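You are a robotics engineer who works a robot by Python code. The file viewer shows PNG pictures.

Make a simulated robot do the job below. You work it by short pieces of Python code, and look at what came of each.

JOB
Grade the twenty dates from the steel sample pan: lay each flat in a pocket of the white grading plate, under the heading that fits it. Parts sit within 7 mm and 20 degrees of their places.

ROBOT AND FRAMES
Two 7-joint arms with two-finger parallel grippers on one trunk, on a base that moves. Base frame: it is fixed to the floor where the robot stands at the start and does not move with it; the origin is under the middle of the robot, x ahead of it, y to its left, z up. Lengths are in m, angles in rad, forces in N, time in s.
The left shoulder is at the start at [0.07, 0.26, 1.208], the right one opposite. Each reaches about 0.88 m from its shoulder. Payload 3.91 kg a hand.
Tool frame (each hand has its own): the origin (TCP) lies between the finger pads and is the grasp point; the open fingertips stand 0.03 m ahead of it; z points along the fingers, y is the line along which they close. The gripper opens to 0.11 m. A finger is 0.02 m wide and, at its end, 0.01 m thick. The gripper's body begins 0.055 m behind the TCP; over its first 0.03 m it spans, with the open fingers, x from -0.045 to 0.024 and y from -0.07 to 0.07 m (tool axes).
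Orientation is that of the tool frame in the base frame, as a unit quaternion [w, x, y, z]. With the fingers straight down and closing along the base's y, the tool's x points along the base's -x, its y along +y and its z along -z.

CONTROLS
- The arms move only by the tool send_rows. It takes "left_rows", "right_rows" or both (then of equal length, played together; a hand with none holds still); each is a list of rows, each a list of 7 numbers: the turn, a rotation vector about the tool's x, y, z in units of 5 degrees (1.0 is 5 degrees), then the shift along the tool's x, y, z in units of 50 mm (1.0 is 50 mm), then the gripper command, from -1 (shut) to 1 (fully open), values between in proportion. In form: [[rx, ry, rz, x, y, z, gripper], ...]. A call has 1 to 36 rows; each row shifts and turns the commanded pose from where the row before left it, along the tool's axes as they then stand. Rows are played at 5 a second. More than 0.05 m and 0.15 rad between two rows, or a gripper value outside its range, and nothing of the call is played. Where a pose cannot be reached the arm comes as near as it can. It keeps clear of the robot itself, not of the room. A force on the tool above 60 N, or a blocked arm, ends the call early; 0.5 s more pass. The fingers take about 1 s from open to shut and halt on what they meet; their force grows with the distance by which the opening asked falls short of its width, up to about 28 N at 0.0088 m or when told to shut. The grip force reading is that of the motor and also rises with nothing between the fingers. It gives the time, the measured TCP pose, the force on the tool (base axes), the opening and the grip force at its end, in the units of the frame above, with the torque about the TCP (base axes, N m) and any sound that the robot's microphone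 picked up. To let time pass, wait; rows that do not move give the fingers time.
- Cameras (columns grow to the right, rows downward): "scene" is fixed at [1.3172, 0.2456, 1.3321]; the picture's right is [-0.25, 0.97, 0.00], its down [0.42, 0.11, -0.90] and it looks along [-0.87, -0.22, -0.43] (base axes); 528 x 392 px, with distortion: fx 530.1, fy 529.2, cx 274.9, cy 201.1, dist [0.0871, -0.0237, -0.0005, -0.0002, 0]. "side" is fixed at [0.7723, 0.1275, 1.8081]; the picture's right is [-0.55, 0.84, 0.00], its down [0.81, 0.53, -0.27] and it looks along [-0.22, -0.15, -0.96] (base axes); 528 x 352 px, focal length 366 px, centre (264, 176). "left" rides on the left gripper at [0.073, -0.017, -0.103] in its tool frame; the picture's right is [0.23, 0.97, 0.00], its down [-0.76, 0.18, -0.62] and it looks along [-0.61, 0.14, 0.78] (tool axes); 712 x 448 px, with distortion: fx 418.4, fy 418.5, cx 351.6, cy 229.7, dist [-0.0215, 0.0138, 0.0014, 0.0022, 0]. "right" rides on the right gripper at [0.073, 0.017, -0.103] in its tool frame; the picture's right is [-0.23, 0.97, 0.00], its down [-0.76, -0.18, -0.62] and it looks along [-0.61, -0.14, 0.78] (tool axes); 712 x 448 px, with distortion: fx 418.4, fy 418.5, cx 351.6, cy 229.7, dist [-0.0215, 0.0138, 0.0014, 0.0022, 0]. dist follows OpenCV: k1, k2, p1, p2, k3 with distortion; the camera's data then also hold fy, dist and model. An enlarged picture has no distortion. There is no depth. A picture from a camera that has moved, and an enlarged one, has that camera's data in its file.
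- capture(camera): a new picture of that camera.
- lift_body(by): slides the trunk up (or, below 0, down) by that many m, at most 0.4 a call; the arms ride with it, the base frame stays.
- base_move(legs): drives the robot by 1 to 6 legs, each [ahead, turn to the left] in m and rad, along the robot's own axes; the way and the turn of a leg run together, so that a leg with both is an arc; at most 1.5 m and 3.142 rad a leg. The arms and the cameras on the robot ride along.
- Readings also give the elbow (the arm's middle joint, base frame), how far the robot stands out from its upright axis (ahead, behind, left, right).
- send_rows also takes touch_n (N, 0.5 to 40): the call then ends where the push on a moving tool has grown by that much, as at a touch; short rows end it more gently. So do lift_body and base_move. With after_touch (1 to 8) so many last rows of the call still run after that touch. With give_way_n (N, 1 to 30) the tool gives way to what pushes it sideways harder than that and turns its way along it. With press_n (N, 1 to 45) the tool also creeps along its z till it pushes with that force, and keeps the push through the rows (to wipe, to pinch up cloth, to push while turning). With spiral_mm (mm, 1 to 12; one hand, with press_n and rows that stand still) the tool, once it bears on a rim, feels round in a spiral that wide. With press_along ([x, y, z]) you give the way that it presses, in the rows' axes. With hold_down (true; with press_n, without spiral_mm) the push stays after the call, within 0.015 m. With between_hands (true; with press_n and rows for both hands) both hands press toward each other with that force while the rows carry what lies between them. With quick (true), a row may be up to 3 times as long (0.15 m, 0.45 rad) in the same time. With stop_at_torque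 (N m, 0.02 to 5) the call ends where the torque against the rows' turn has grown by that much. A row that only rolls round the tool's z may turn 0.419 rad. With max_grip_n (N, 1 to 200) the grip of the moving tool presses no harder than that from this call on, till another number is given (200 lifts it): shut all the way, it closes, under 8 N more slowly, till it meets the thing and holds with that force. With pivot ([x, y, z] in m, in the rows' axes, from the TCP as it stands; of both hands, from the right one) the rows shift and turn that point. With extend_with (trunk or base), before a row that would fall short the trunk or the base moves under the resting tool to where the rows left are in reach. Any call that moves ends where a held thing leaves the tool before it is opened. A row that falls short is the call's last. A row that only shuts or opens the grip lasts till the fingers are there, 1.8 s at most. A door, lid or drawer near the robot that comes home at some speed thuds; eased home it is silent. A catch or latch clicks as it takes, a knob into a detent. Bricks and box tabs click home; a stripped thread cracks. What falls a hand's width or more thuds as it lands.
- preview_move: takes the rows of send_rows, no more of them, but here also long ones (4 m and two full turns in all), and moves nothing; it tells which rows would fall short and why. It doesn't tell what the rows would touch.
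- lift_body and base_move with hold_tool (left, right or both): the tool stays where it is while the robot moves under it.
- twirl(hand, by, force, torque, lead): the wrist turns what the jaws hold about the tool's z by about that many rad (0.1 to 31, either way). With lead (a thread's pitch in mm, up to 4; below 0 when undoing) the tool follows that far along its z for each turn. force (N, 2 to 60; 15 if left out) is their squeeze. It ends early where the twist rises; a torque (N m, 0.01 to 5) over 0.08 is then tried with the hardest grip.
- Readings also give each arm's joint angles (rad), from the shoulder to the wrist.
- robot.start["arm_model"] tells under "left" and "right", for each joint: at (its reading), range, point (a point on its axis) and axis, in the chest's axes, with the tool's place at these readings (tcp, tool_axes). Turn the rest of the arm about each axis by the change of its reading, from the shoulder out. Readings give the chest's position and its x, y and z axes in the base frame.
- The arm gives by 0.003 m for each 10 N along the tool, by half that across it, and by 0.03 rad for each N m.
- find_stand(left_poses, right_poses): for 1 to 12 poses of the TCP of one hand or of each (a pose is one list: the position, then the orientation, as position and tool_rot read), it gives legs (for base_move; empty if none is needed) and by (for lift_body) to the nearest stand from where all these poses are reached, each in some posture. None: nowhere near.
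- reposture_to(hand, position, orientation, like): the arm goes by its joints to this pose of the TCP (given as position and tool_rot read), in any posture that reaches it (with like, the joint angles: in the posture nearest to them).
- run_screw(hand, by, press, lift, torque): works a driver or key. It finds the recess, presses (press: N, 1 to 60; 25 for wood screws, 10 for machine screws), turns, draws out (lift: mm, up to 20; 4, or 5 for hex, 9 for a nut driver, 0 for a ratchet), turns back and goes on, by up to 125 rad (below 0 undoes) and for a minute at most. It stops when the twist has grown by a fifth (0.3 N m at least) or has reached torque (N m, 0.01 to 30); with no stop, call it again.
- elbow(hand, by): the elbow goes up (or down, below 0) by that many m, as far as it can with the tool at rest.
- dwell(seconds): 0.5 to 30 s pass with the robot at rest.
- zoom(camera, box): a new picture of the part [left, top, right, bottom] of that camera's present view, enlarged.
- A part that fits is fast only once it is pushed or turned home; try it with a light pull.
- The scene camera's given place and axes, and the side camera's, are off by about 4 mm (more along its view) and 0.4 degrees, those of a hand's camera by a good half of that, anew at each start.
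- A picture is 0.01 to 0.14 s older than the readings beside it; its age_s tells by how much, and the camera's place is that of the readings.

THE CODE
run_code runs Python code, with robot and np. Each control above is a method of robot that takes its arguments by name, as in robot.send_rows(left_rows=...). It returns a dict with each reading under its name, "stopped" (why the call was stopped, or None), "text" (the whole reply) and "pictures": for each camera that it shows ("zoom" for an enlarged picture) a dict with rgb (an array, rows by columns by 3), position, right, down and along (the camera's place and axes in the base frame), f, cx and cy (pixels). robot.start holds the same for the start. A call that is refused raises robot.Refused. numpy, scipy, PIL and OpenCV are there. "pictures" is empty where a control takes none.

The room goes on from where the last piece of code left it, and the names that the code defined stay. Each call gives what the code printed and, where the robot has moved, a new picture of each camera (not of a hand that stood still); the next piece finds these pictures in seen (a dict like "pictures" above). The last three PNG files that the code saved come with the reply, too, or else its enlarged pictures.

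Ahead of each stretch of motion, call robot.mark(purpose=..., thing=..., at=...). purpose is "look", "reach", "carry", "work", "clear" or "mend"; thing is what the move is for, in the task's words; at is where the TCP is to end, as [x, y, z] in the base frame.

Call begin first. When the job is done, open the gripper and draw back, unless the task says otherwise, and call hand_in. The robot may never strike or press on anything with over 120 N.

Request:
begin()

```text
The code runs in /workdir/runs/start0.
clock: 0.0
left_position: [0.3606, 0.1393, 1.1284]
left_tool_rot: [0.0, -0.001, 1.0, 0.0]
left_force: [-1.0, -0.7, 0.3]
left_torque: [0.0, 0.0, 0.01]
left_finger_gap: 0.11
left_grip_force: 0.1
left_joint angles: [2.271, 0.415, -1.702, 2.34, -1.211, 0.562, -2.723]
left_elbow: [0.3471, 0.3855, 1.4366]
right_position: [0.3605, -0.1401, 1.1452]
right_tool_rot: [0.0, 0.0, 1.0, 0.0]
right_force: [0.7, -0.8, -0.1]
right_torque: [-0.03, -0.04, -0.01]
right_finger_gap: 0.1101
right_grip_force: 0.1
right_joint angles: [2.129, 0.419, -1.436, 2.32, -1.459, 0.614, -2.742]
right_elbow: [0.3691, -0.3861, 1.4027]
trunk travel left (down, up): [-0.718, 0.222]
robot x, y, heading: [0.0011, 0.0021, 0.0]
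stands out: [0.452, 0.284, 0.453, 0.454]
chest position: [0.0002, -0.0001, 1.2089]
chest axes: [[1.0, 0.0, -0.0002], [0.0, 1.0, 0.0], [0.0002, 0.0, 1.0]]
at 0 s; pictures: scene, right, left, side
```

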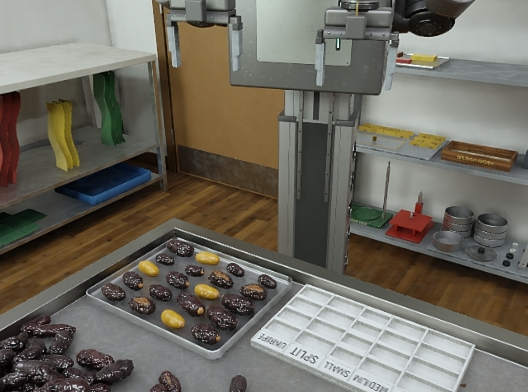

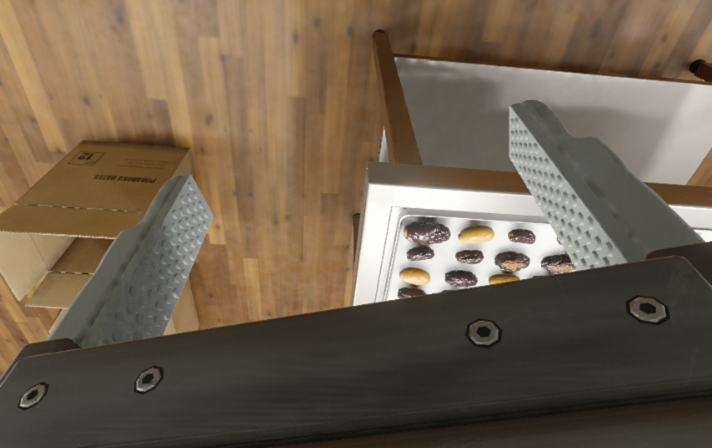

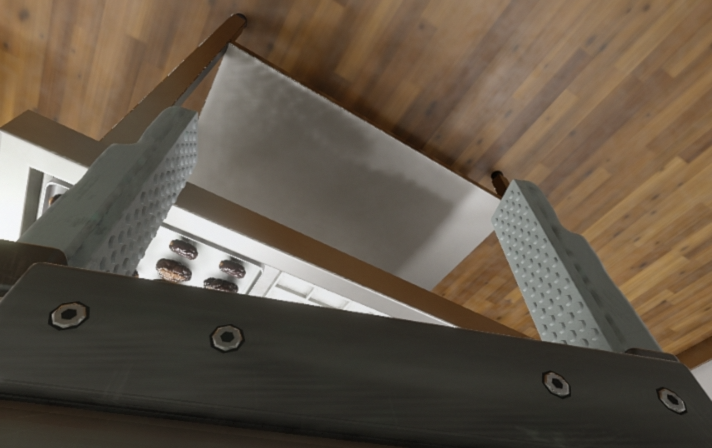

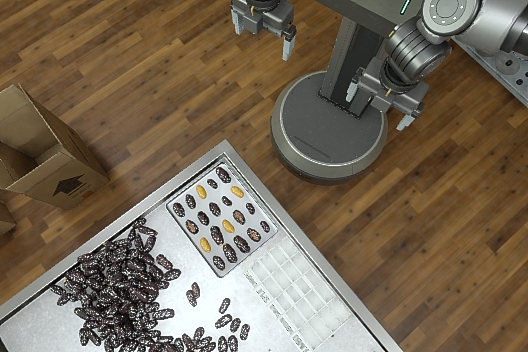

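```python
from PIL import Image
import cv2
print(robot.start.keys())
def save(p,name): Image.fromarray(p['rgb']).save(name)
z1=robot.zoom(camera='scene',box=[70,220,310,380])['pictures']['zoom']
z2=robot.zoom(camera='scene',box=[240,260,490,392])['pictures']['zoom']
z3=robot.zoom(camera='side',box=[155,150,295,290])['pictures']['zoom']
for k in z1: print(k, z1[k] if k!='rgb' else z1[k].shape)
for k in z3: print(k, z3[k] if k!='rgb' else z3[k].shape)
save(z1,'z1.png');save(z2,'z2.png');save(z3,'z3.png')
```

```text
dict_keys(['stopped', 'text', 'clock', 'left_position', 'left_tool_rot', 'left_force', 'left_torque', 'left_finger_gap', 'left_grip_force', 'left_joint angles', 'left_elbow', 'right_position', 'right_tool_rot', 'right_force', 'right_torque', 'right_finger_gap', 'right_grip_force', 'right_joint angles', 'right_elbow', 'trunk travel left (down, up)', 'robot x, y, heading', 'stands out', 'chest position', 'chest axes', 'pictures', 'arm_model'])
position [1.3172 0.2456 1.3321]
right [-0.2473  0.9689  0.    ]
down [ 0.4195  0.107  -0.9014]
along [-0.8734 -0.2229 -0.4329]
f 1178.5
cx 449.8
cy -21.9
age_s 0.095
rgb (393, 528, 3)
position [0.7723 0.1275 1.8081]
right [-0.5453  0.8382  0.    ]
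down [ 0.8078  0.5255 -0.267 ]
along [-0.2238 -0.1456 -0.9637]
f 919.8
cx 362.1
cy 65.4
age_s 0.095
rgb (352, 528, 3)
at 0 s; pictures: z1.png, z2.png, z3.png
```

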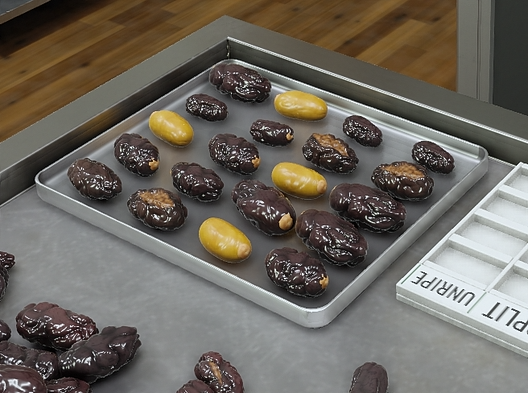

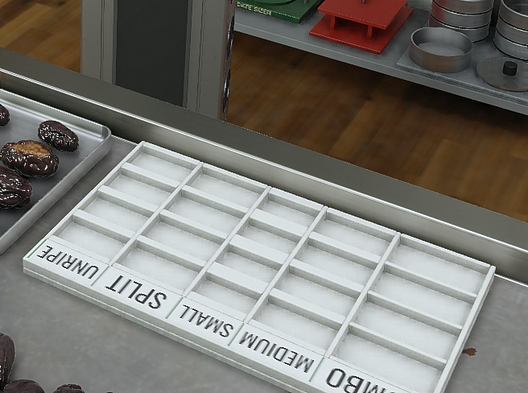

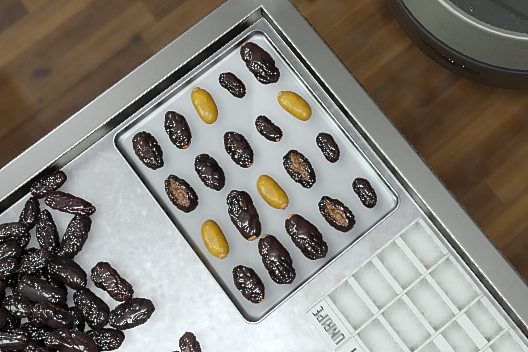

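```python
def zm(cam,box,name=None,up=2):
    p=robot.zoom(camera=cam,box=box)['pictures']['zoom']
    if name:
        im=Image.fromarray(p['rgb']); im=im.resize((im.width*up,im.height*up),Image.LANCZOS); im.save(name)
    return p
sA=zm('side',[160,155,250,215],'a.png')
sB=zm('side',[180,190,285,260],'b.png')
sC=zm('side',[175,220,265,280],'c.png')
```

```text
at 0 s; pictures: a.png, b.png, c.png
```

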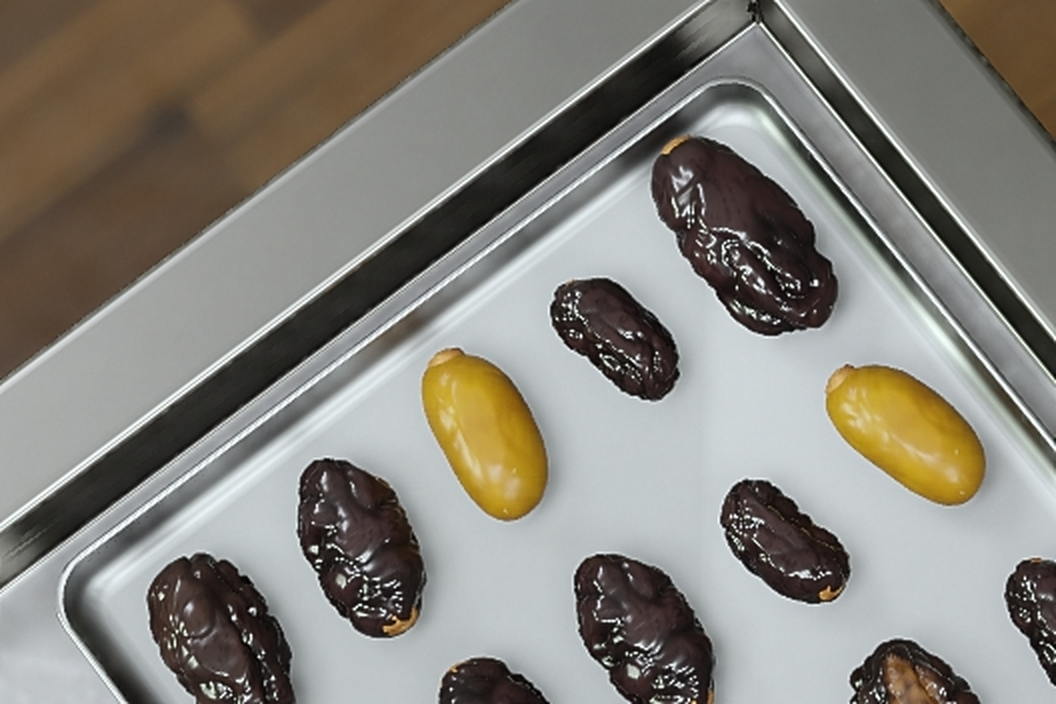

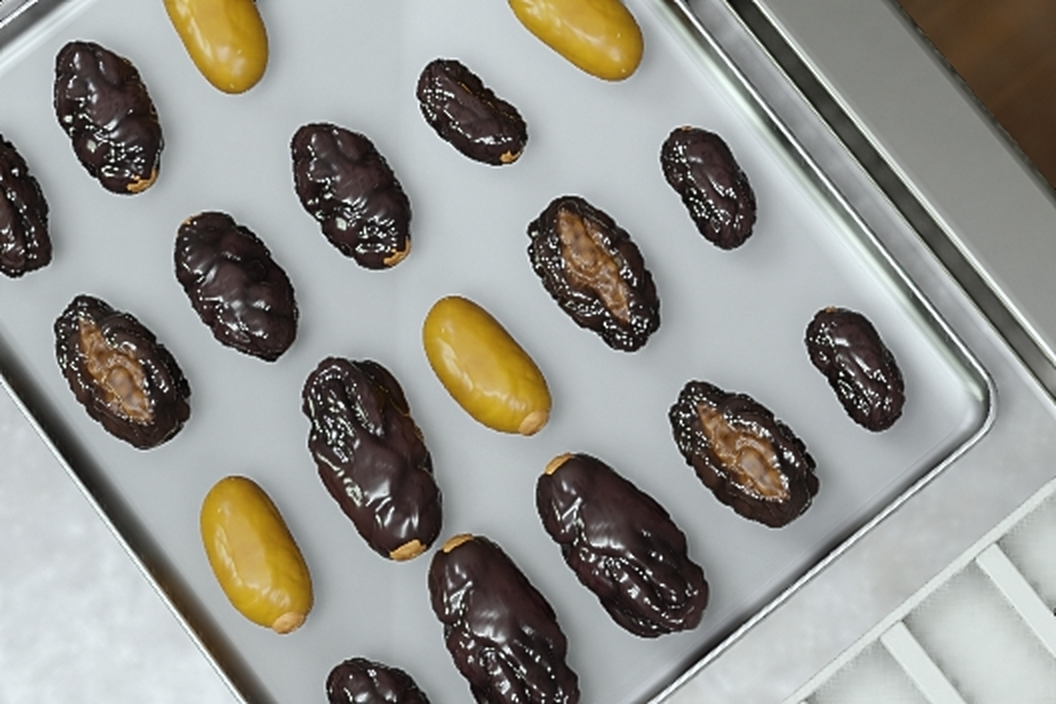

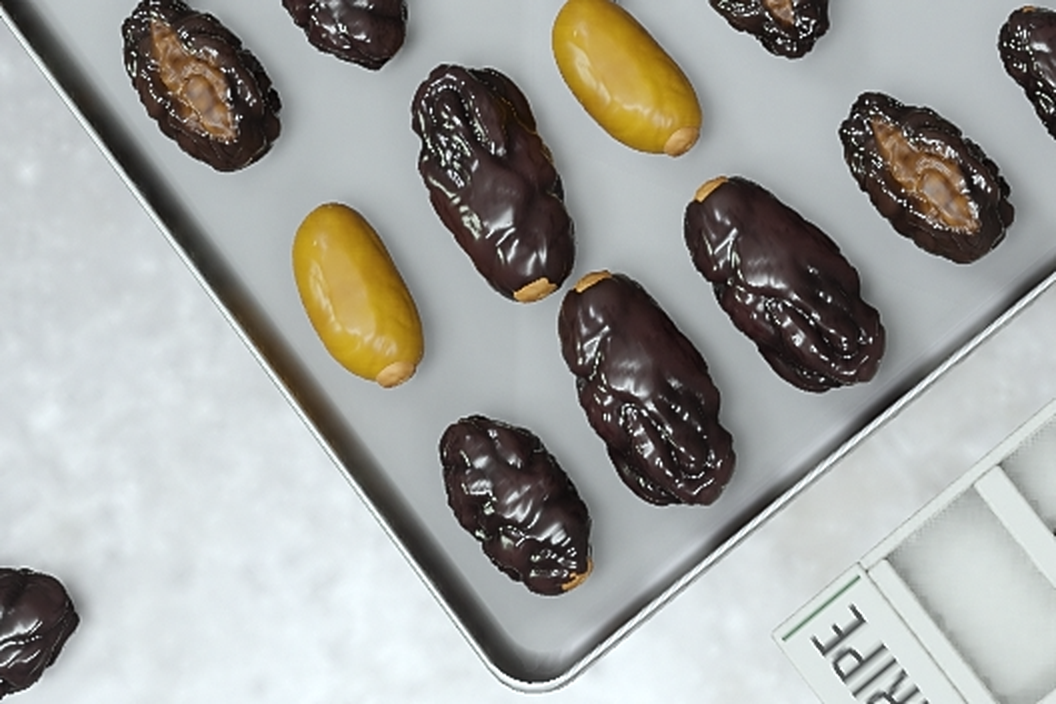

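```python
cA=zm('scene',[92,258,182,325],'a.png')
cB=zm('scene',[160,290,250,357],'b.png')
cC=zm('side',[165,183,235,240],'c.png')
```

```text
at 0 s; pictures: a.png, b.png, c.png
```

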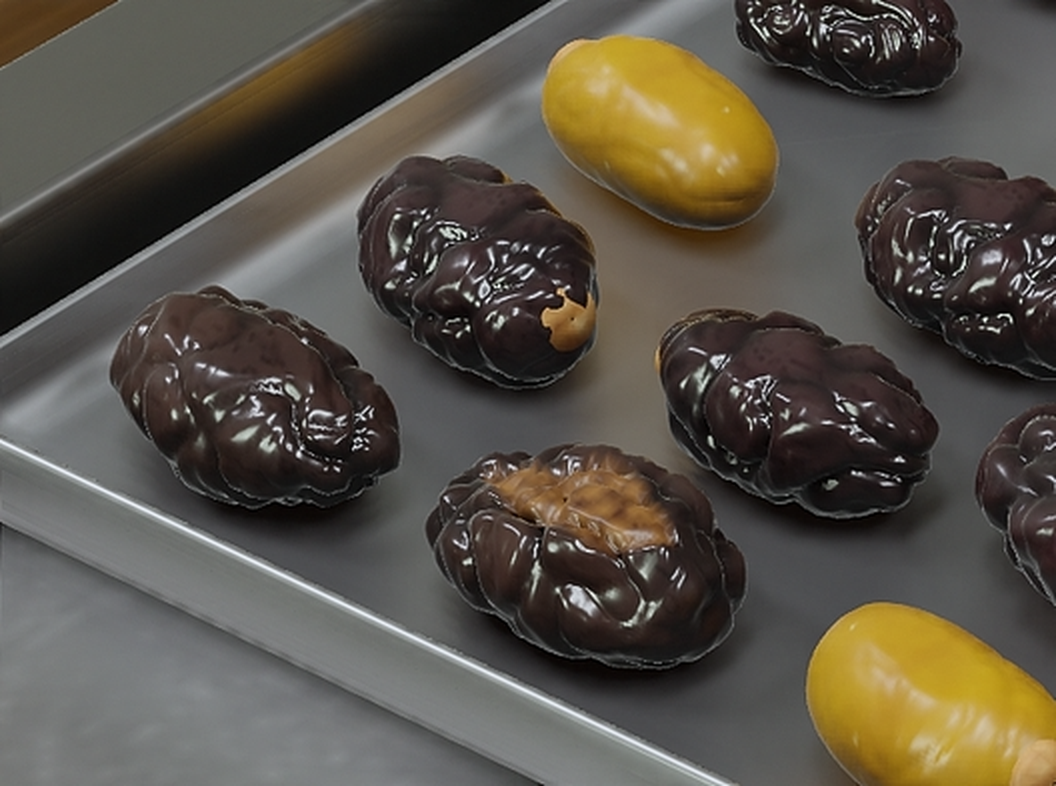

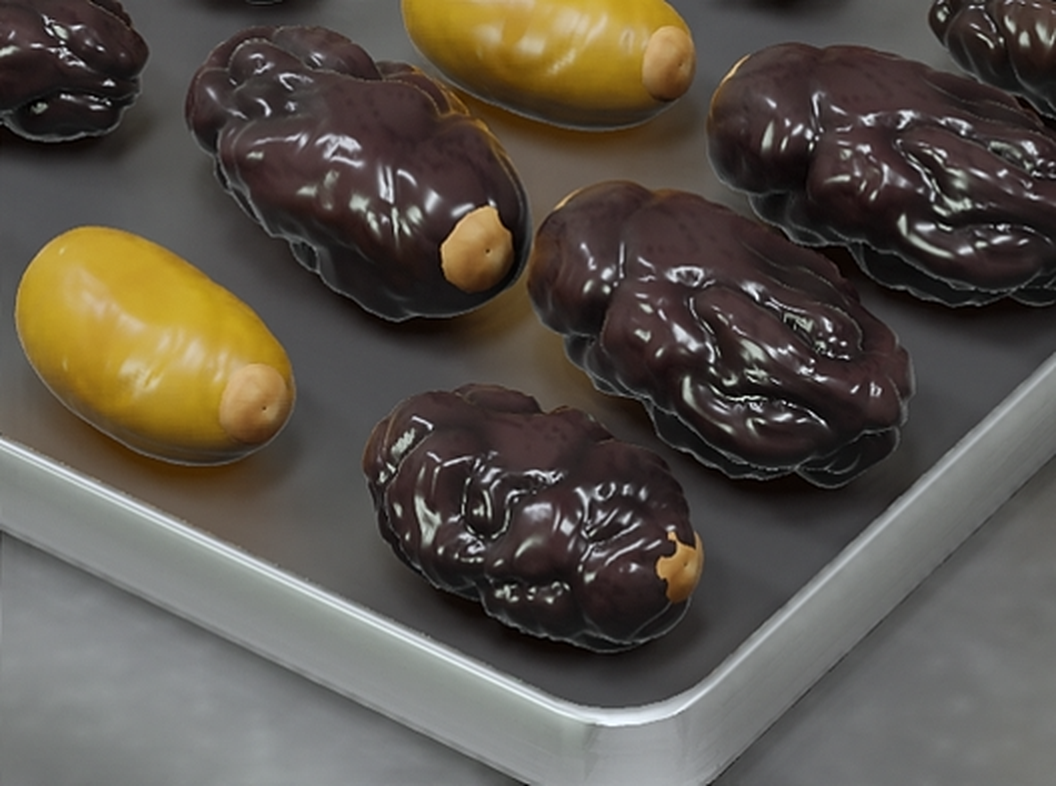

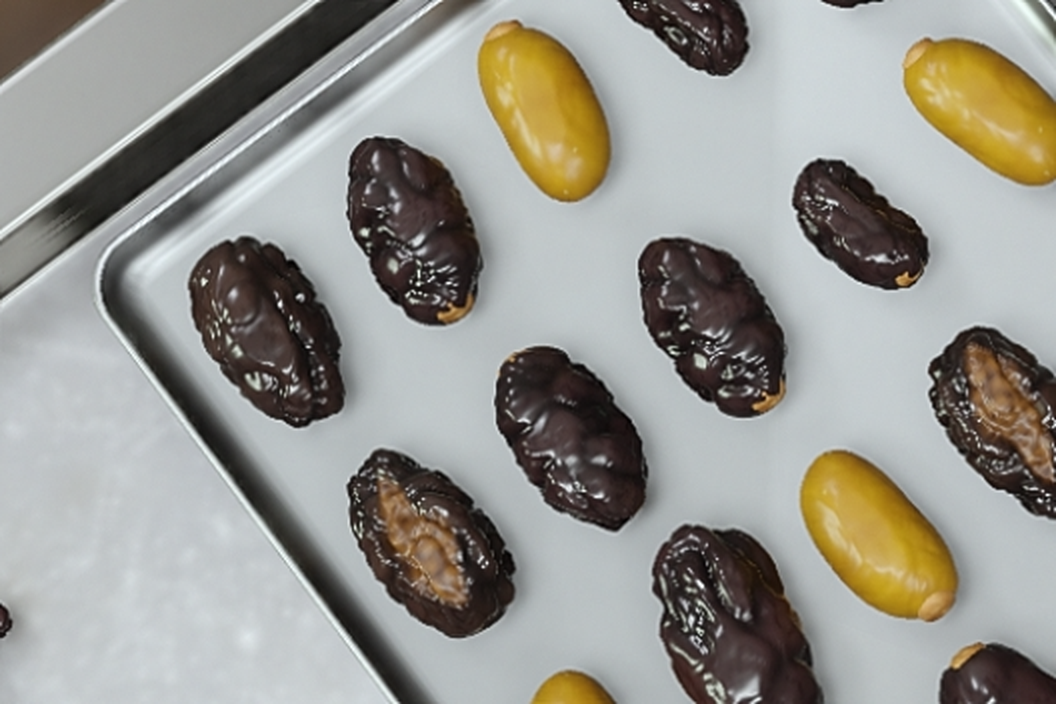

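```python
pA=zm('side',[235,228,365,352],'a.png')
pB=zm('side',[235,228,325,295],'b.png')
pC=zm('side',[270,285,365,352],'c.png')
for p in (pA,pB,pC): print(p['f'],p['cx'],p['cy'],p['rgb'].shape)
print(robot.start['arm_model'])
```

```text
1038.5 161.8 -147.6 (352, 528, 3)
1921.9 179.9 -273.2 (352, 528, 3)
1921.9 -17.1 -572.7 (352, 528, 3)
{'left': {'at': [2.2712, 0.41504, -1.70222, 2.34136, -1.21056, 0.5613, -2.72306], 'range': [[-1.15192, 2.96706], [-0.40143, 2.56563], [-2.56563, 2.56563], [0.03491, 2.51327], [-1.46608, 1.46608], [-2.00713, 2.00713], [-3.00197, 3.00197]], 'point': [[0.0698, 0.1878, 0.0001], [0.0698, 0.2602, 0.0001], [0.1492, 0.3059, 0.067], [0.3466, 0.3846, 0.2282], [0.3225, 0.1577, 0.1756], [0.3603, 0.141, 0.11], [0.3603, 0.1409, 0.055]], 'axis': [[0.0, -1.0, 0.0], [-0.6446, 0.0, 0.7645], [-0.6996, -0.4033, -0.5899], [0.5987, 0.1199, -0.7919], [-0.7737, 0.3425, -0.533], [0.4051, 0.9143, -0.0004], [-0.0007, 0.0007, 1.0]], 'slides': [False, False, False, False, False, False, False], 'tcp': [0.3604, 0.1408, -0.08], 'tool_axes': [[-1.0, -0.0016, -0.0007], [-0.0016, 1.0, -0.0007], [0.0007, -0.0007, -1.0]]}, 'right': {'at': [2.1293, 0.41958, -1.43728, 2.31919, -1.45997, 0.61505, -2.74244], 'range': [[-1.15192, 2.96706], [-0.40143, 2.56563], [-2.56563, 2.56563], [0.03491, 2.51327], [-1.46608, 1.46608], [-2.00713, 2.00713], [-3.00197, 3.00197]], 'point': [[0.0698, -0.1878, 0.0001], [0.0698, -0.2601, 0.0001], [0.1577, -0.3064, 0.055], [0.3713, -0.3862, 0.1934], [0.3185, -0.1581, 0.1904], [0.3598, -0.1407, 0.1271], [0.3598, -0.1407, 0.0721]], 'axis': [[0.0, -1.0, 0.0], [0.5301, 0.0, -0.848], [0.7744, -0.4074, 0.4841], [-0.5713, -0.1216, 0.8117], [0.7524, 0.3174, 0.5772], [-0.389, 0.9213, 0.0005], [-0.0001, 0.0005, -1.0]], 'slides': [False, False, False, False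, False, False, False], 'tcp': [0.3597, -0.1406, -0.0629], 'tool_axes': [[-1.0, -0.0004, 0.0001], [-0.0004, 1.0, 0.0005], [-0.0001, 0.0005, -1.0]]}}
at 0 s; pictures: a.png, b.png, c.png
```

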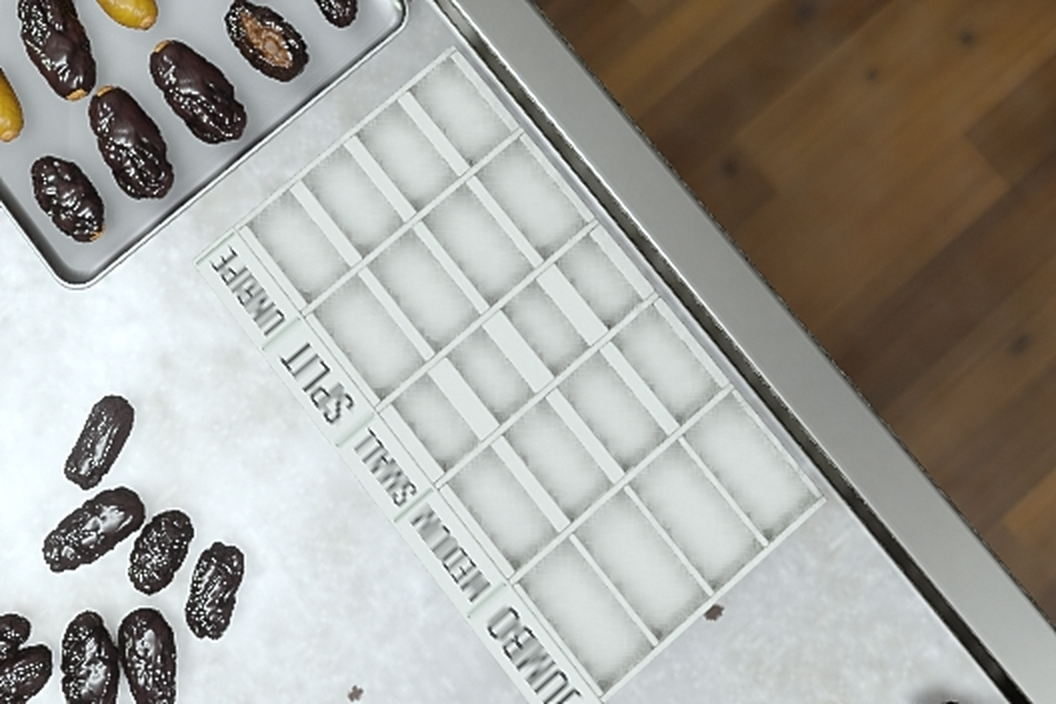

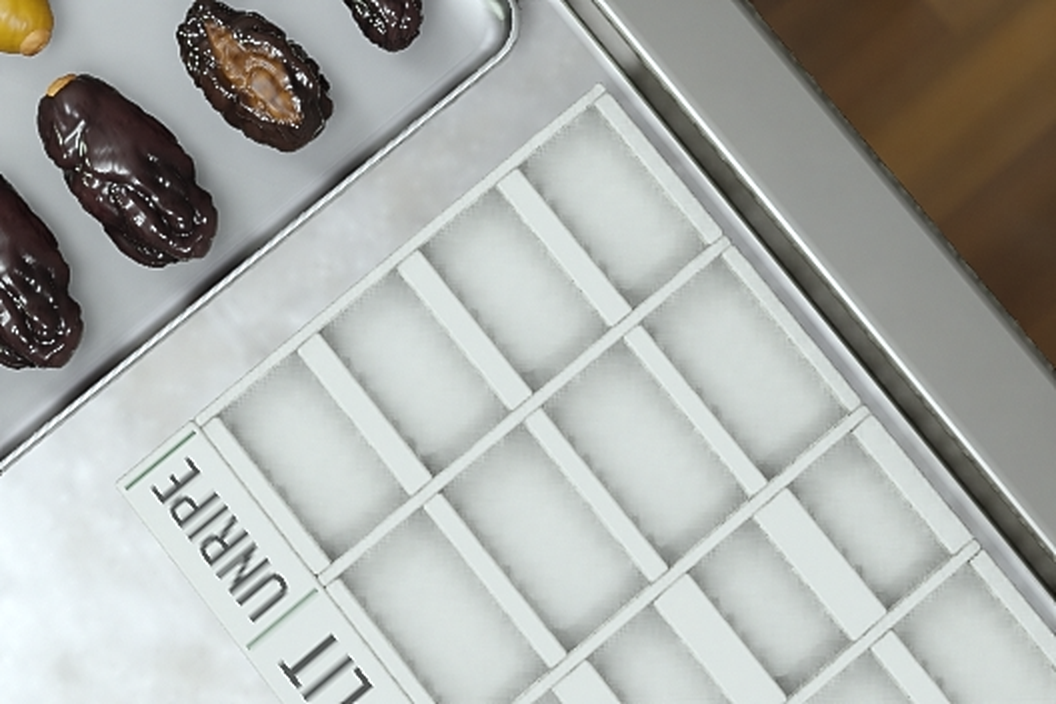

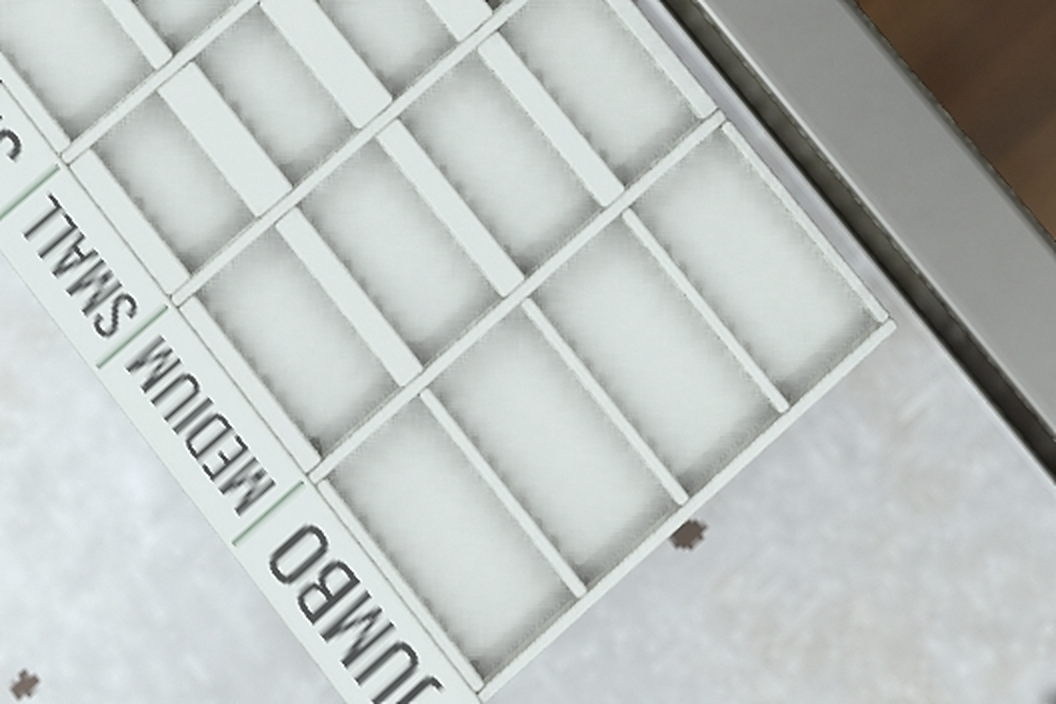

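```python
qA=zm('scene',[240,275,350,357],'a.png')
qB=zm('scene',[380,310,490,392],'b.png')
qC=zm('scene',[300,300,424,392],'c.png')
for p in (qA,qB,qC): print(p['f'],p['cx'],p['cy'],p['rgb'].shape)
```

```text
2551.3 167.7 -354.5 (393, 528, 3)
2560.0 -497.6 -518.8 (393, 528, 3)
2276.6 -106.7 -420.9 (393, 528, 3)
at 0 s; pictures: a.png, b.png, c.png
```

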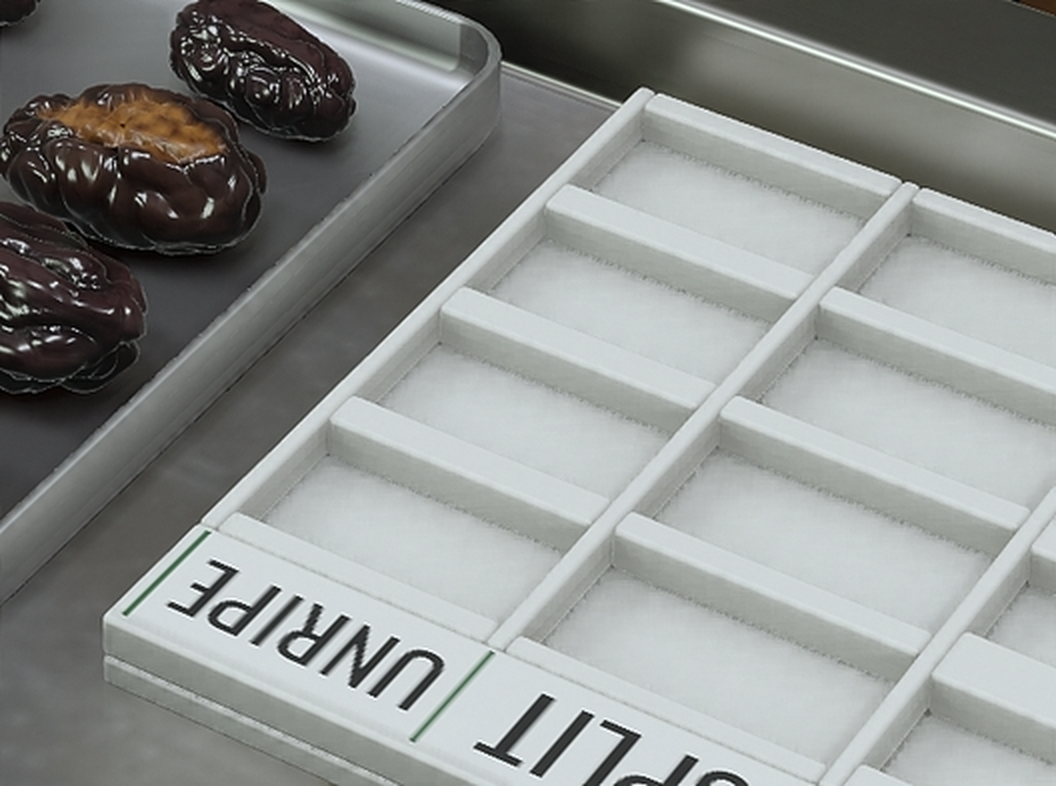

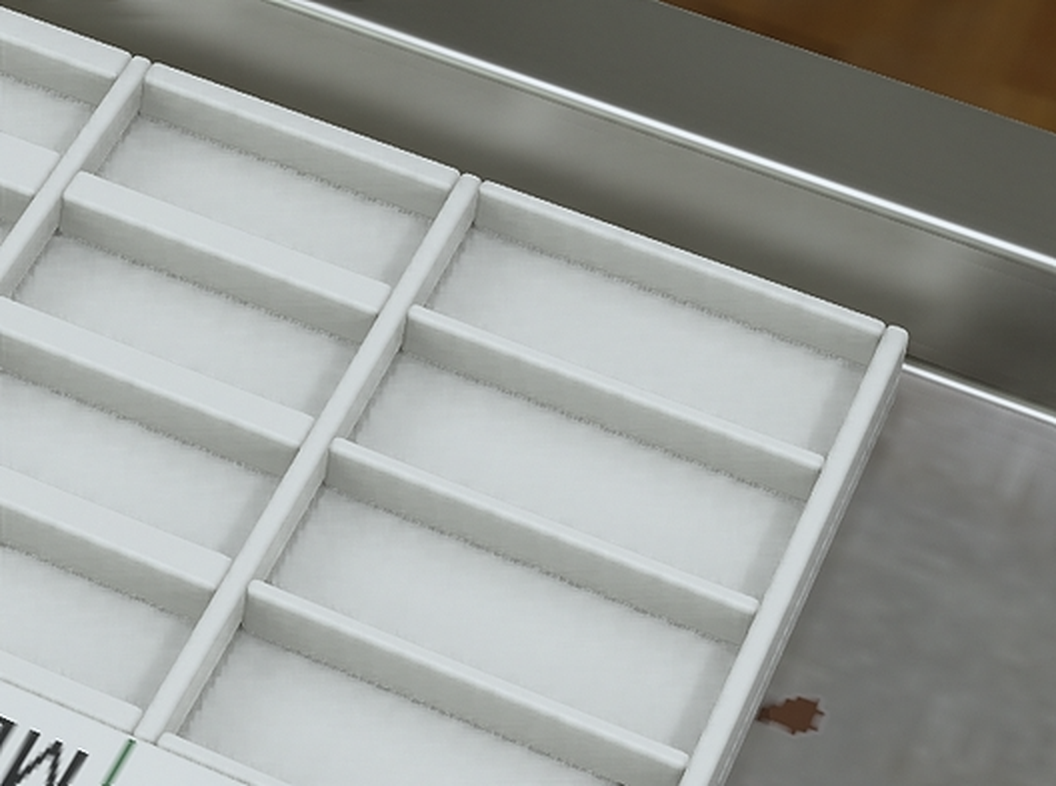

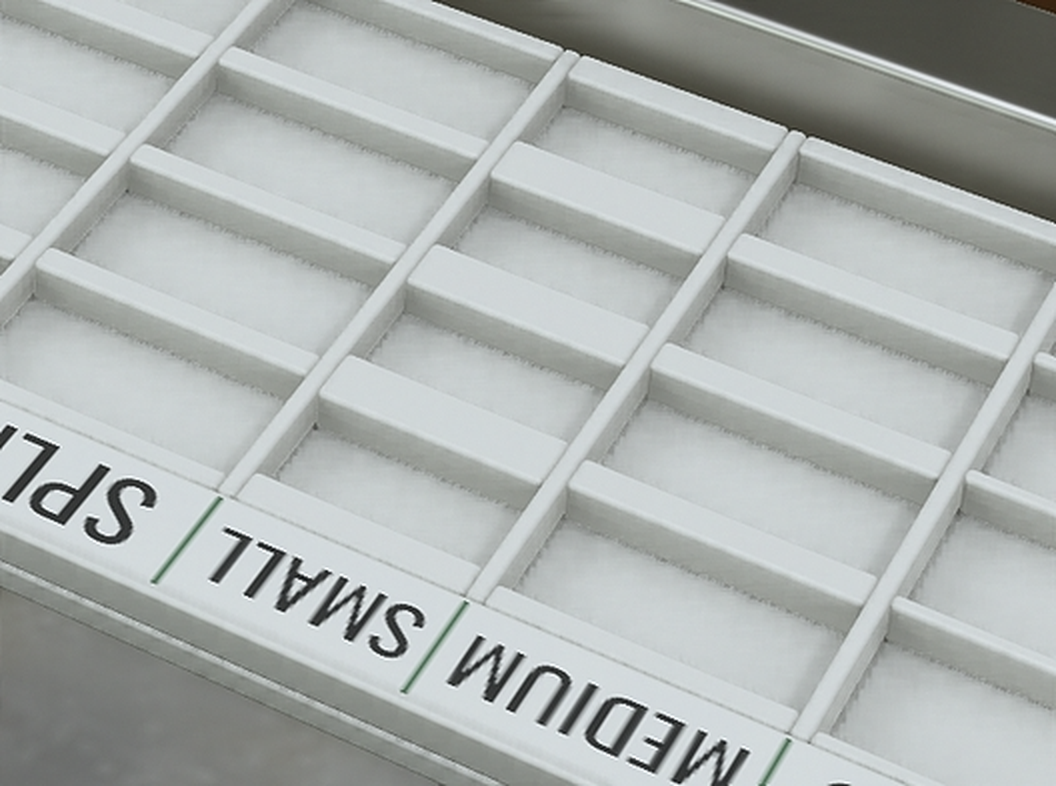

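```python
def ray(p,u,v,up=2):
    d=np.array(p['along'])+np.array(p['right'])*(u/up-p['cx'])/p['f']+np.array(p['down'])*(v/up-p['cy'])/p.get('fy',p['f'])
    return np.array(p['position'],float),d/np.linalg.norm(d)
def tri(*rs):
    A=np.zeros((3,3));b=np.zeros(3)
    for o,d in rs:
        M=np.eye(3)-np.outer(d,d);A+=M;b+=M@o
    x=np.linalg.solve(A,b)
    return x,[round(1000*np.linalg.norm(np.cross(x-o,d)),1) for o,d in rs]
def onz(p,u,v,z,up=2):
    o,d=ray(p,u,v,up);return o+d*(z-o[2])/d[2]
def proj(p,X,up=2):
    q=np.array(X)-np.array(p['position']);z=q@np.array(p['along'])
    return np.stack([(p['cx']+p['f']*(q@np.array(p['right']))/z)*up,(p['cy']+p.get('fy',p['f'])*(q@np.array(p['down']))/z)*up],-1)
np.set_printoptions(precision=4,suppress=True,linewidth=160)
pairs={'rib0near':((pB,600,88),(qA,646,90)),'rib1near':((pB,727,241),(qA,910,185)),
'rib0far':((pB,198,422),(qA,210,524)),'rib1far':((pB,321,580),(qA,496,645)),
'corner':((pB,117,485),(qA,104,614)),
'rib2near':((pB,866,410),(qC,571,53)),'rib3near':((pB,977,545),(qC,797,133)),
'rib4near':((pC,720,116),(qB,470,177)),'rib5near':((pC,892,323),(qB,898,329)),
'rib4far':((pC,312,479),(qB,146,738)),'rib3far':((pC,175,301),(qC,476,598)),'rib2far':((pC,64,160),(qC,229,493)),
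'capJ':((sC,536,290),(cB,480,250)),'capY':((sC,396,375),(cB,256,403)),'capM':((cC,455,312),(cA,570,322))}
for k,(a,b) in pairs.items(): print(k,*tri(ray(*a),ray(*b)))
```

```text
rib0near [0.6558 0.1243 0.8702] [np.float64(2.9), np.float64(2.9)]
rib1near [0.6702 0.1688 0.8698] [np.float64(2.5), np.float64(2.5)]
rib0far [0.7741 0.0861 0.8702] [np.float64(2.8), np.float64(2.8)]
rib1far [0.7883 0.1301 0.8699] [np.float64(2.7), np.float64(2.7)]
corner [0.7965 0.0778 0.871 ] [np.float64(2.4), np.float64(2.4)]
rib2near [0.6858 0.2168 0.8696] [np.float64(2.3), np.float64(2.3)]
rib3near [0.6981 0.2545 0.8695] [np.float64(2.2), np.float64(2.2)]
rib4near [0.7135 0.3005 0.8694] [np.float64(2.1), np.float64(2.1)]
rib5near [0.7312 0.3562 0.8689] [np.float64(2.1), np.float64(2.1)]
rib4far [0.8318 0.2622 0.8695] [np.float64(2.2), np.float64(2.2)]
rib3far [0.8165 0.216  0.8697] [np.float64(2.3), np.float64(2.3)]
rib2far [0.8044 0.1784 0.87  ] [np.float64(2.7), np.float64(2.7)]
capJ [ 0.7645 -0.0039  0.8766] [np.float64(3.0), np.float64(3.0)]
capY [ 0.7954 -0.019   0.8751] [np.float64(2.9), np.float64(2.9)]
capM [ 0.7254 -0.1147  0.8748] [np.float64(3.2), np.float64(3.2)]
at 0 s; pictures: none, as the robot has not moved
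```

```python
fA=zm('scene',[300,15,410,97],'a.png')
fB=zm('side',[350,75,440,135],'b.png')
fC=zm('side',[220,5,310,65],'c.png')
fD=zm('scene',[150,0,260,82],None)
```

```text
at 0 s; pictures: a.png, b.png, c.png
```

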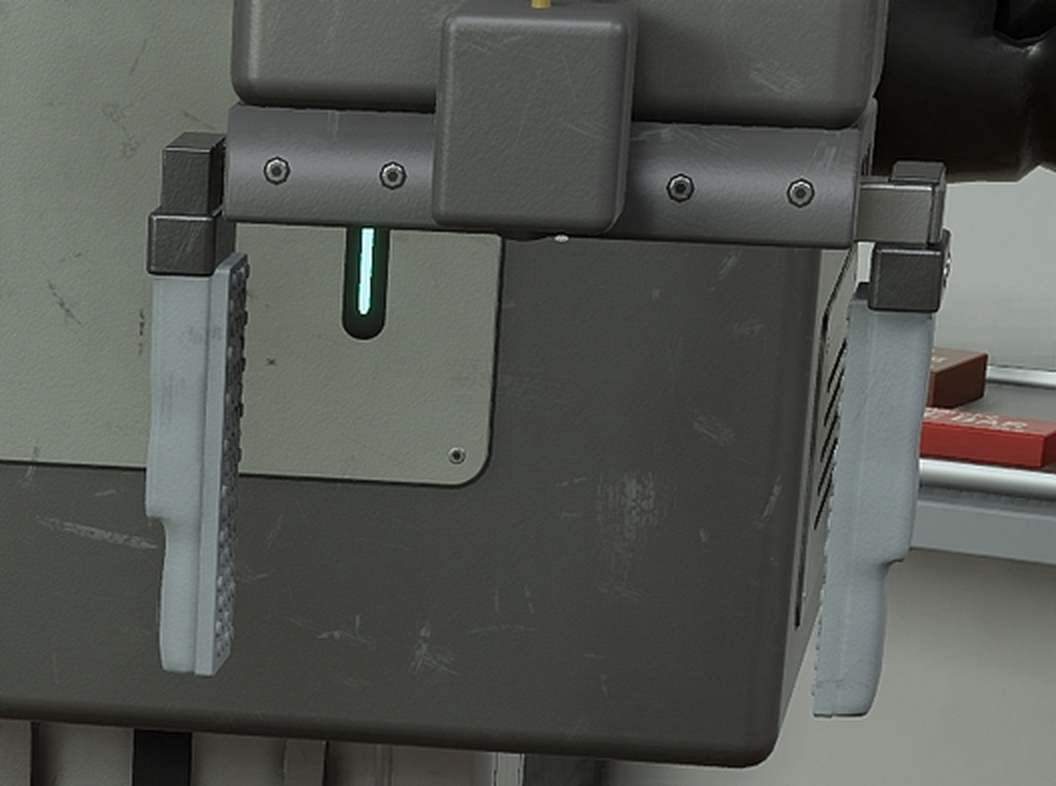

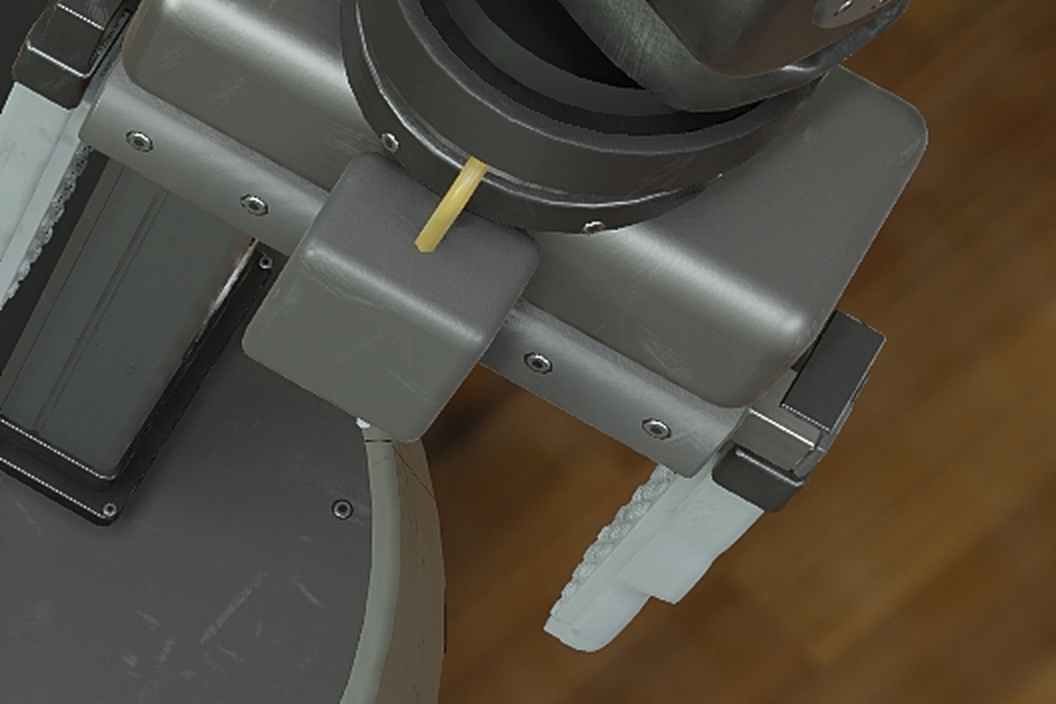

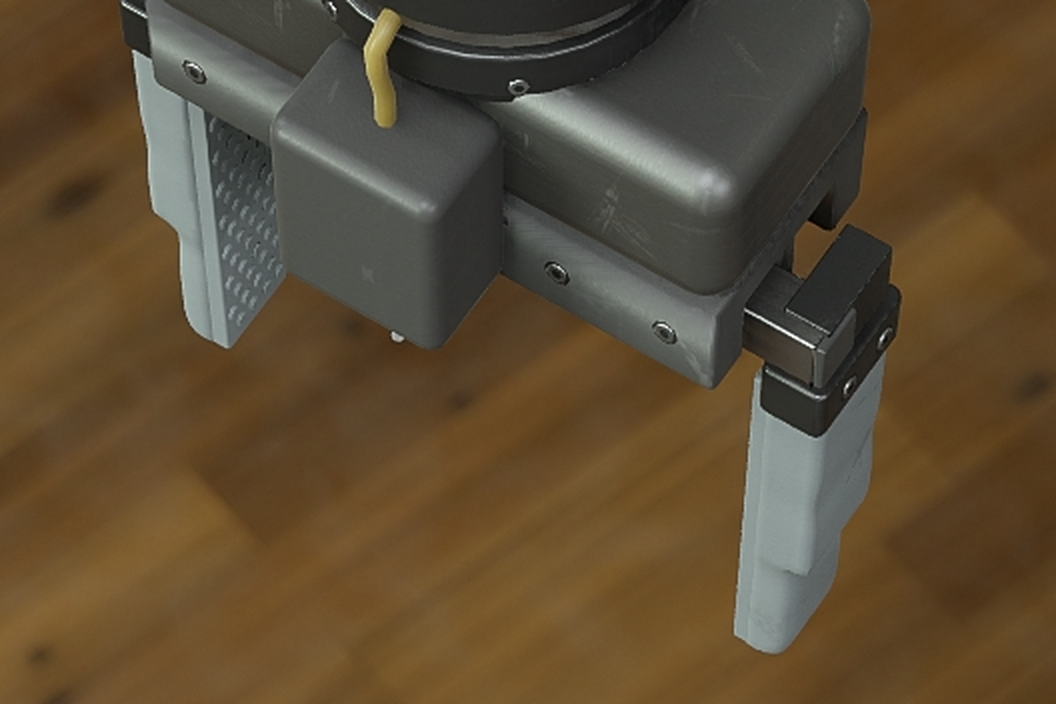

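```python
TH=np.arctan2(0.0861-0.1243+0.2622-0.3005,0.7741-0.6558+0.8318-0.7135); print(np.degrees(TH), np.degrees(np.arctan2(0.3562-0.1243,0.7312-0.6558))-90)
TH=np.radians(-18.0)
U=np.array([np.cos(TH),np.sin(TH),0]);V=np.array([-np.sin(TH),np.cos(TH),0]);Z=np.array([0,0,1.])
def W(u,v,z): return u*U+v*V+z*Z
def UV(X): X=np.array(X);return np.array([X@U,X@V,X[2]])
def rect(p,u0,u1,v0,v1,z,s=4000):
    # picture: up = +u, left = +v
    us=u1-(np.arange(int((u1-u0)*s))+.5)/s; vs=v1-(np.arange(int((v1-v0)*s))+.5)/s
    X=us[:,None,None]*U+vs[None,:,None]*V+z*Z
    px=proj(p,X,1)-0.5
    return cv2.remap(p['rgb'],px[...,0].astype(np.float32),px[...,1].astype(np.float32),cv2.INTER_CUBIC)
def grid(im,u0,u1,v0,v1,s=4000,step=0.01):
    im=im.copy()
    for u in np.arange(np.ceil(u0/step)*step,u1,step):
        y=int((u1-u)*s);cv2.line(im,(0,y),(10,y),(255,0,0),1);cv2.putText(im,'%d'%round(u*1000),(12,y+4),0,0.4,(255,0,0),1)
    for v in np.arange(np.ceil(v0/step)*step,v1,step):
        x=int((v1-v)*s);cv2.line(im,(x,0),(x,10),(255,0,0),1);cv2.putText(im,'%d'%round(v*1000),(x-12,22),0,0.4,(255,0,0),1)
    return im
panS=zm('side',[160,160,285,282])
B=(0.575,0.815,0.09,0.32)
R0=rect(panS,*B,0.874)
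Image.fromarray(grid(R0,*B)).save('a.png')
B2=(0.56,0.745,0.31,0.575)
Image.fromarray(grid(rect(pA,*B2,0.870),*B2)).save('b.png')
```

```text
-17.91760305281288 -18.01142399480672
at 0 s; pictures: a.png, b.png
```

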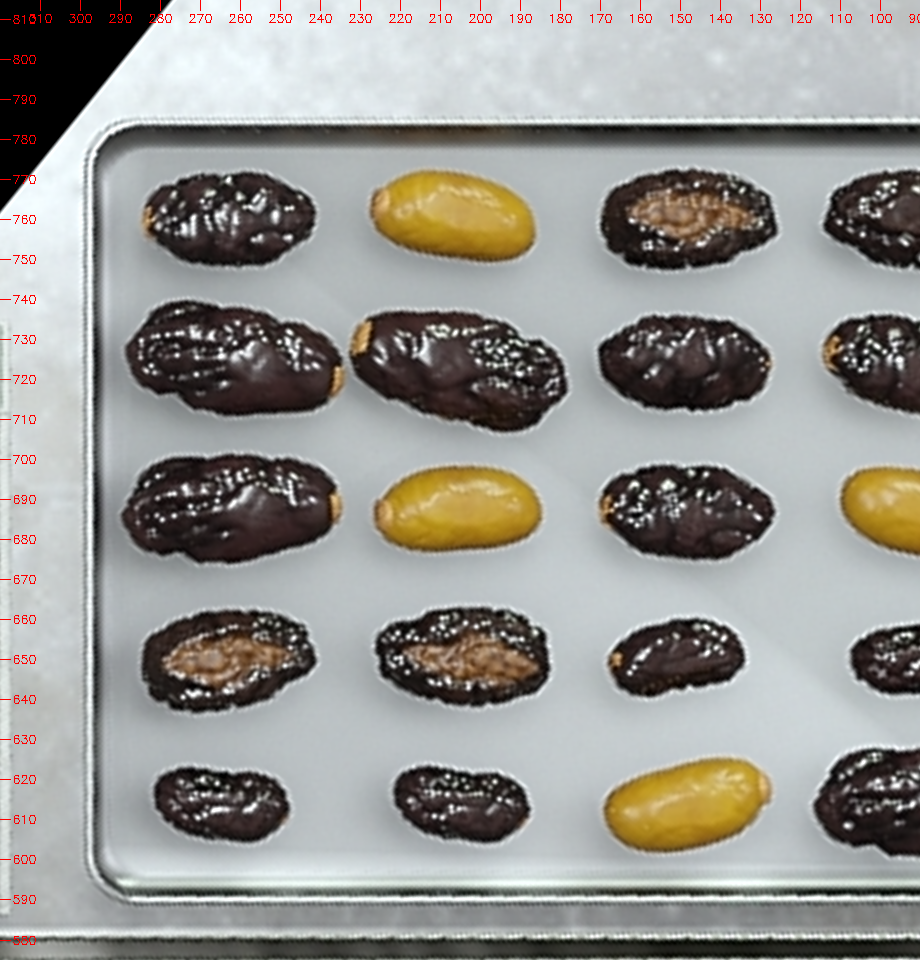

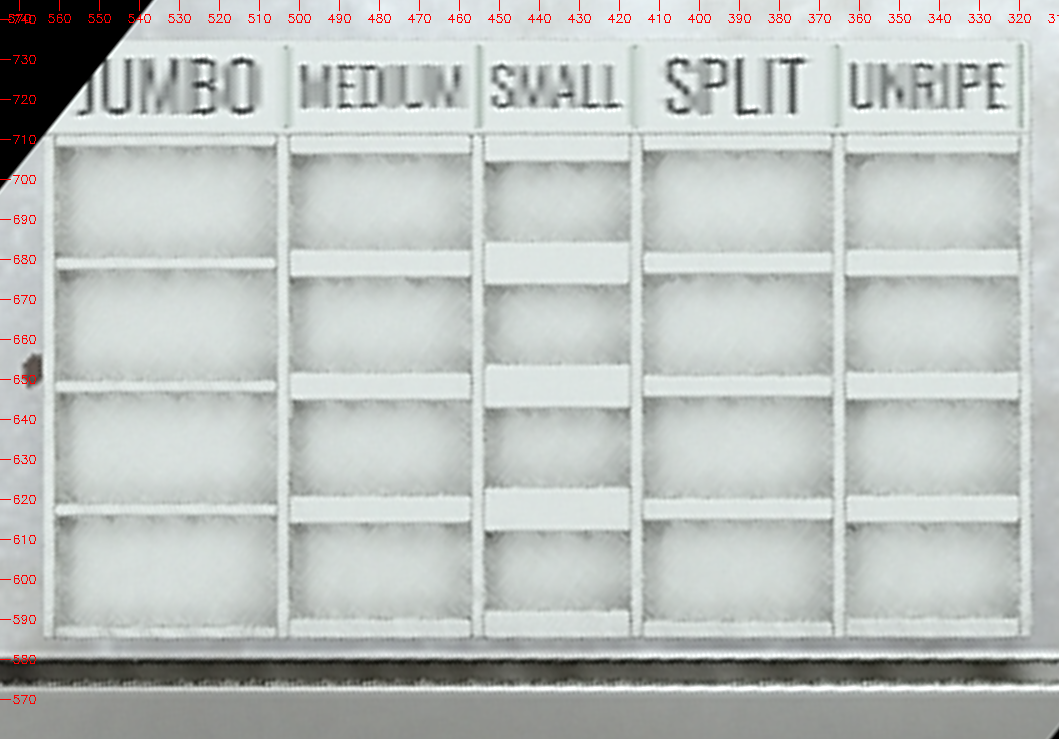

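```python
B=(0.56,0.80,0.03,0.32)
def mosaic(ps,B,z,s=4000):
    acc=0;wt=0
    for p in ps:
        im=rect(p,*B,z,s).astype(float)
        h,w=p['rgb'].shape[:2]
        wy=np.minimum(np.arange(h),np.arange(h)[::-1]);wx=np.minimum(np.arange(w),np.arange(w)[::-1])
        m=np.clip(np.minimum(wy[:,None],wx[None,:])-2,0,60).astype(np.float32)
        q=dict(p);q['rgb']=m
        m=np.clip(rect(q,*B,z,s),0,None)[...,None]
        acc=acc+im*m;wt=wt+m
    return (acc/np.maximum(wt,1e-6)).clip(0,255).astype(np.uint8)
panboxes=[[160,155,250,215],[160,190,250,250],[195,180,285,240],[195,215,285,275],[170,222,260,282]]
ps=[zm('side',b) for b in panboxes]
R0=mosaic(ps,B,0.874)
Image.fromarray(grid(R0,*B)).save('a.png')
from scipy import ndimage as ndi
def blobs(R,B,s=4000,lim=None):
    f=R.astype(float);m=(f[...,2]<95)
    m=ndi.binary_fill_holes(ndi.binary_closing(m,iterations=2)&(lim if lim is not None else True))
    m=cv2.morphologyEx(m.astype(np.uint8),cv2.MORPH_OPEN,cv2.getStructuringElement(cv2.MORPH_ELLIPSE,(31,31)))
    lab,n=ndi.label(m);out=[]
    for i in range(1,n+1):
        y,x=np.nonzero(lab==i)
        if len(y)<4000: continue
        P=np.stack([B[1]-(y+.5)/s,B[3]-(x+.5)/s],1);c=P.mean(0);w,e=np.linalg.eigh(np.cov(P.T));a=e[:,1]*np.sign(e[1,1]);b=np.array([a[1],-a[0]])
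        out.append((c[0]*1000,c[1]*1000,np.degrees(np.arctan2(-a[0],a[1])),np.ptp(P@a)*1000,np.ptp(P@b)*1000))
    return np.array(out),m
lim=np.zeros(R0.shape[:2],bool);lim[int((0.8-0.776)*4000):int((0.8-0.597)*4000),int((0.32-0.291)*4000):int((0.32-0.061)*4000)]=True
bl,m=blobs(R0,B,lim=lim);print(np.round(bl,1))
Image.fromarray(m*255).save('b.png')
# heights
c=tri(ray(pB,117,485),ray(qA,104,614))[0]
def zat(p,u,v,X):
    o,d=ray(p,u,v);t=((X-o)[:2]@d[:2])/(d[:2]@d[:2]);return (o+t*d)[2]
c=onz(qA,104,614,0.870)
print('plate seam, bottom',zat(qA,104,654,c),zat(qA,104,681,c))
c=onz(qA,331,419,0.870);print('pocket floor',zat(qA,330,453,c))
print('table rim corner',tri(ray(sA,755,5),ray(z1,228,37,1)),'floor',tri(ray(sA,757,24),ray(z1,228,52,1)))
print('pan corner',tri(ray(sC,540,690),ray(cB,632,722)))
```

```text
[[760.1 148.6   2.4  43.8  25.2]
 [760.7 206.5  -9.5  41.6  21.2]
 [760.1  90.9  -3.8  44.3  25.1]
 [760.2 262.8   0.1  42.8  23.7]
 [724.9 261.5  -8.8  55.1  27.4]
 [723.  205.3 -13.   54.9  27.5]
 [723.9  92.8 -11.5  44.2  23.5]
 [724.2 148.9  -2.1  42.4  23.8]
 [688.1 262.4   2.7  54.7  27.3]
 [687.1 148.6  -3.7  43.6  23.7]
 [687.5 205.5   3.   41.8  21.2]
 [687.   89.7  -9.6  40.4  21.1]
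 [650.9 203.8  -1.9  43.5  24.9]
 [650.1 263.7   8.6  43.4  25.1]
 [650.9  89.8   8.8  34.7  18. ]
 [650.6 151.    8.9  34.2  18.1]
 [614.7  89.3   0.3  55.   27.3]
 [613.6 148.6  12.7  40.1  21.2]
 [614.1 204.7  -8.7  34.3  18. ]
 [614.  264.6  -7.1  34.   18.2]]
plate seam, bottom 0.8630913378646561 0.8583943008400148
pocket floor 0.863933449586124
table rim corner (array([ 0.5678, -0.1286,  0.8876]), [np.float64(2.1), np.float64(2.1)]) floor (array([ 0.5683, -0.1294,  0.8742]), [np.float64(2.0), np.float64(2.0)])
pan corner (array([0.8325, 0.0419, 0.8733]), [np.float64(1.2), np.float64(1.2)])
at 0 s; pictures: a.png, b.png
```

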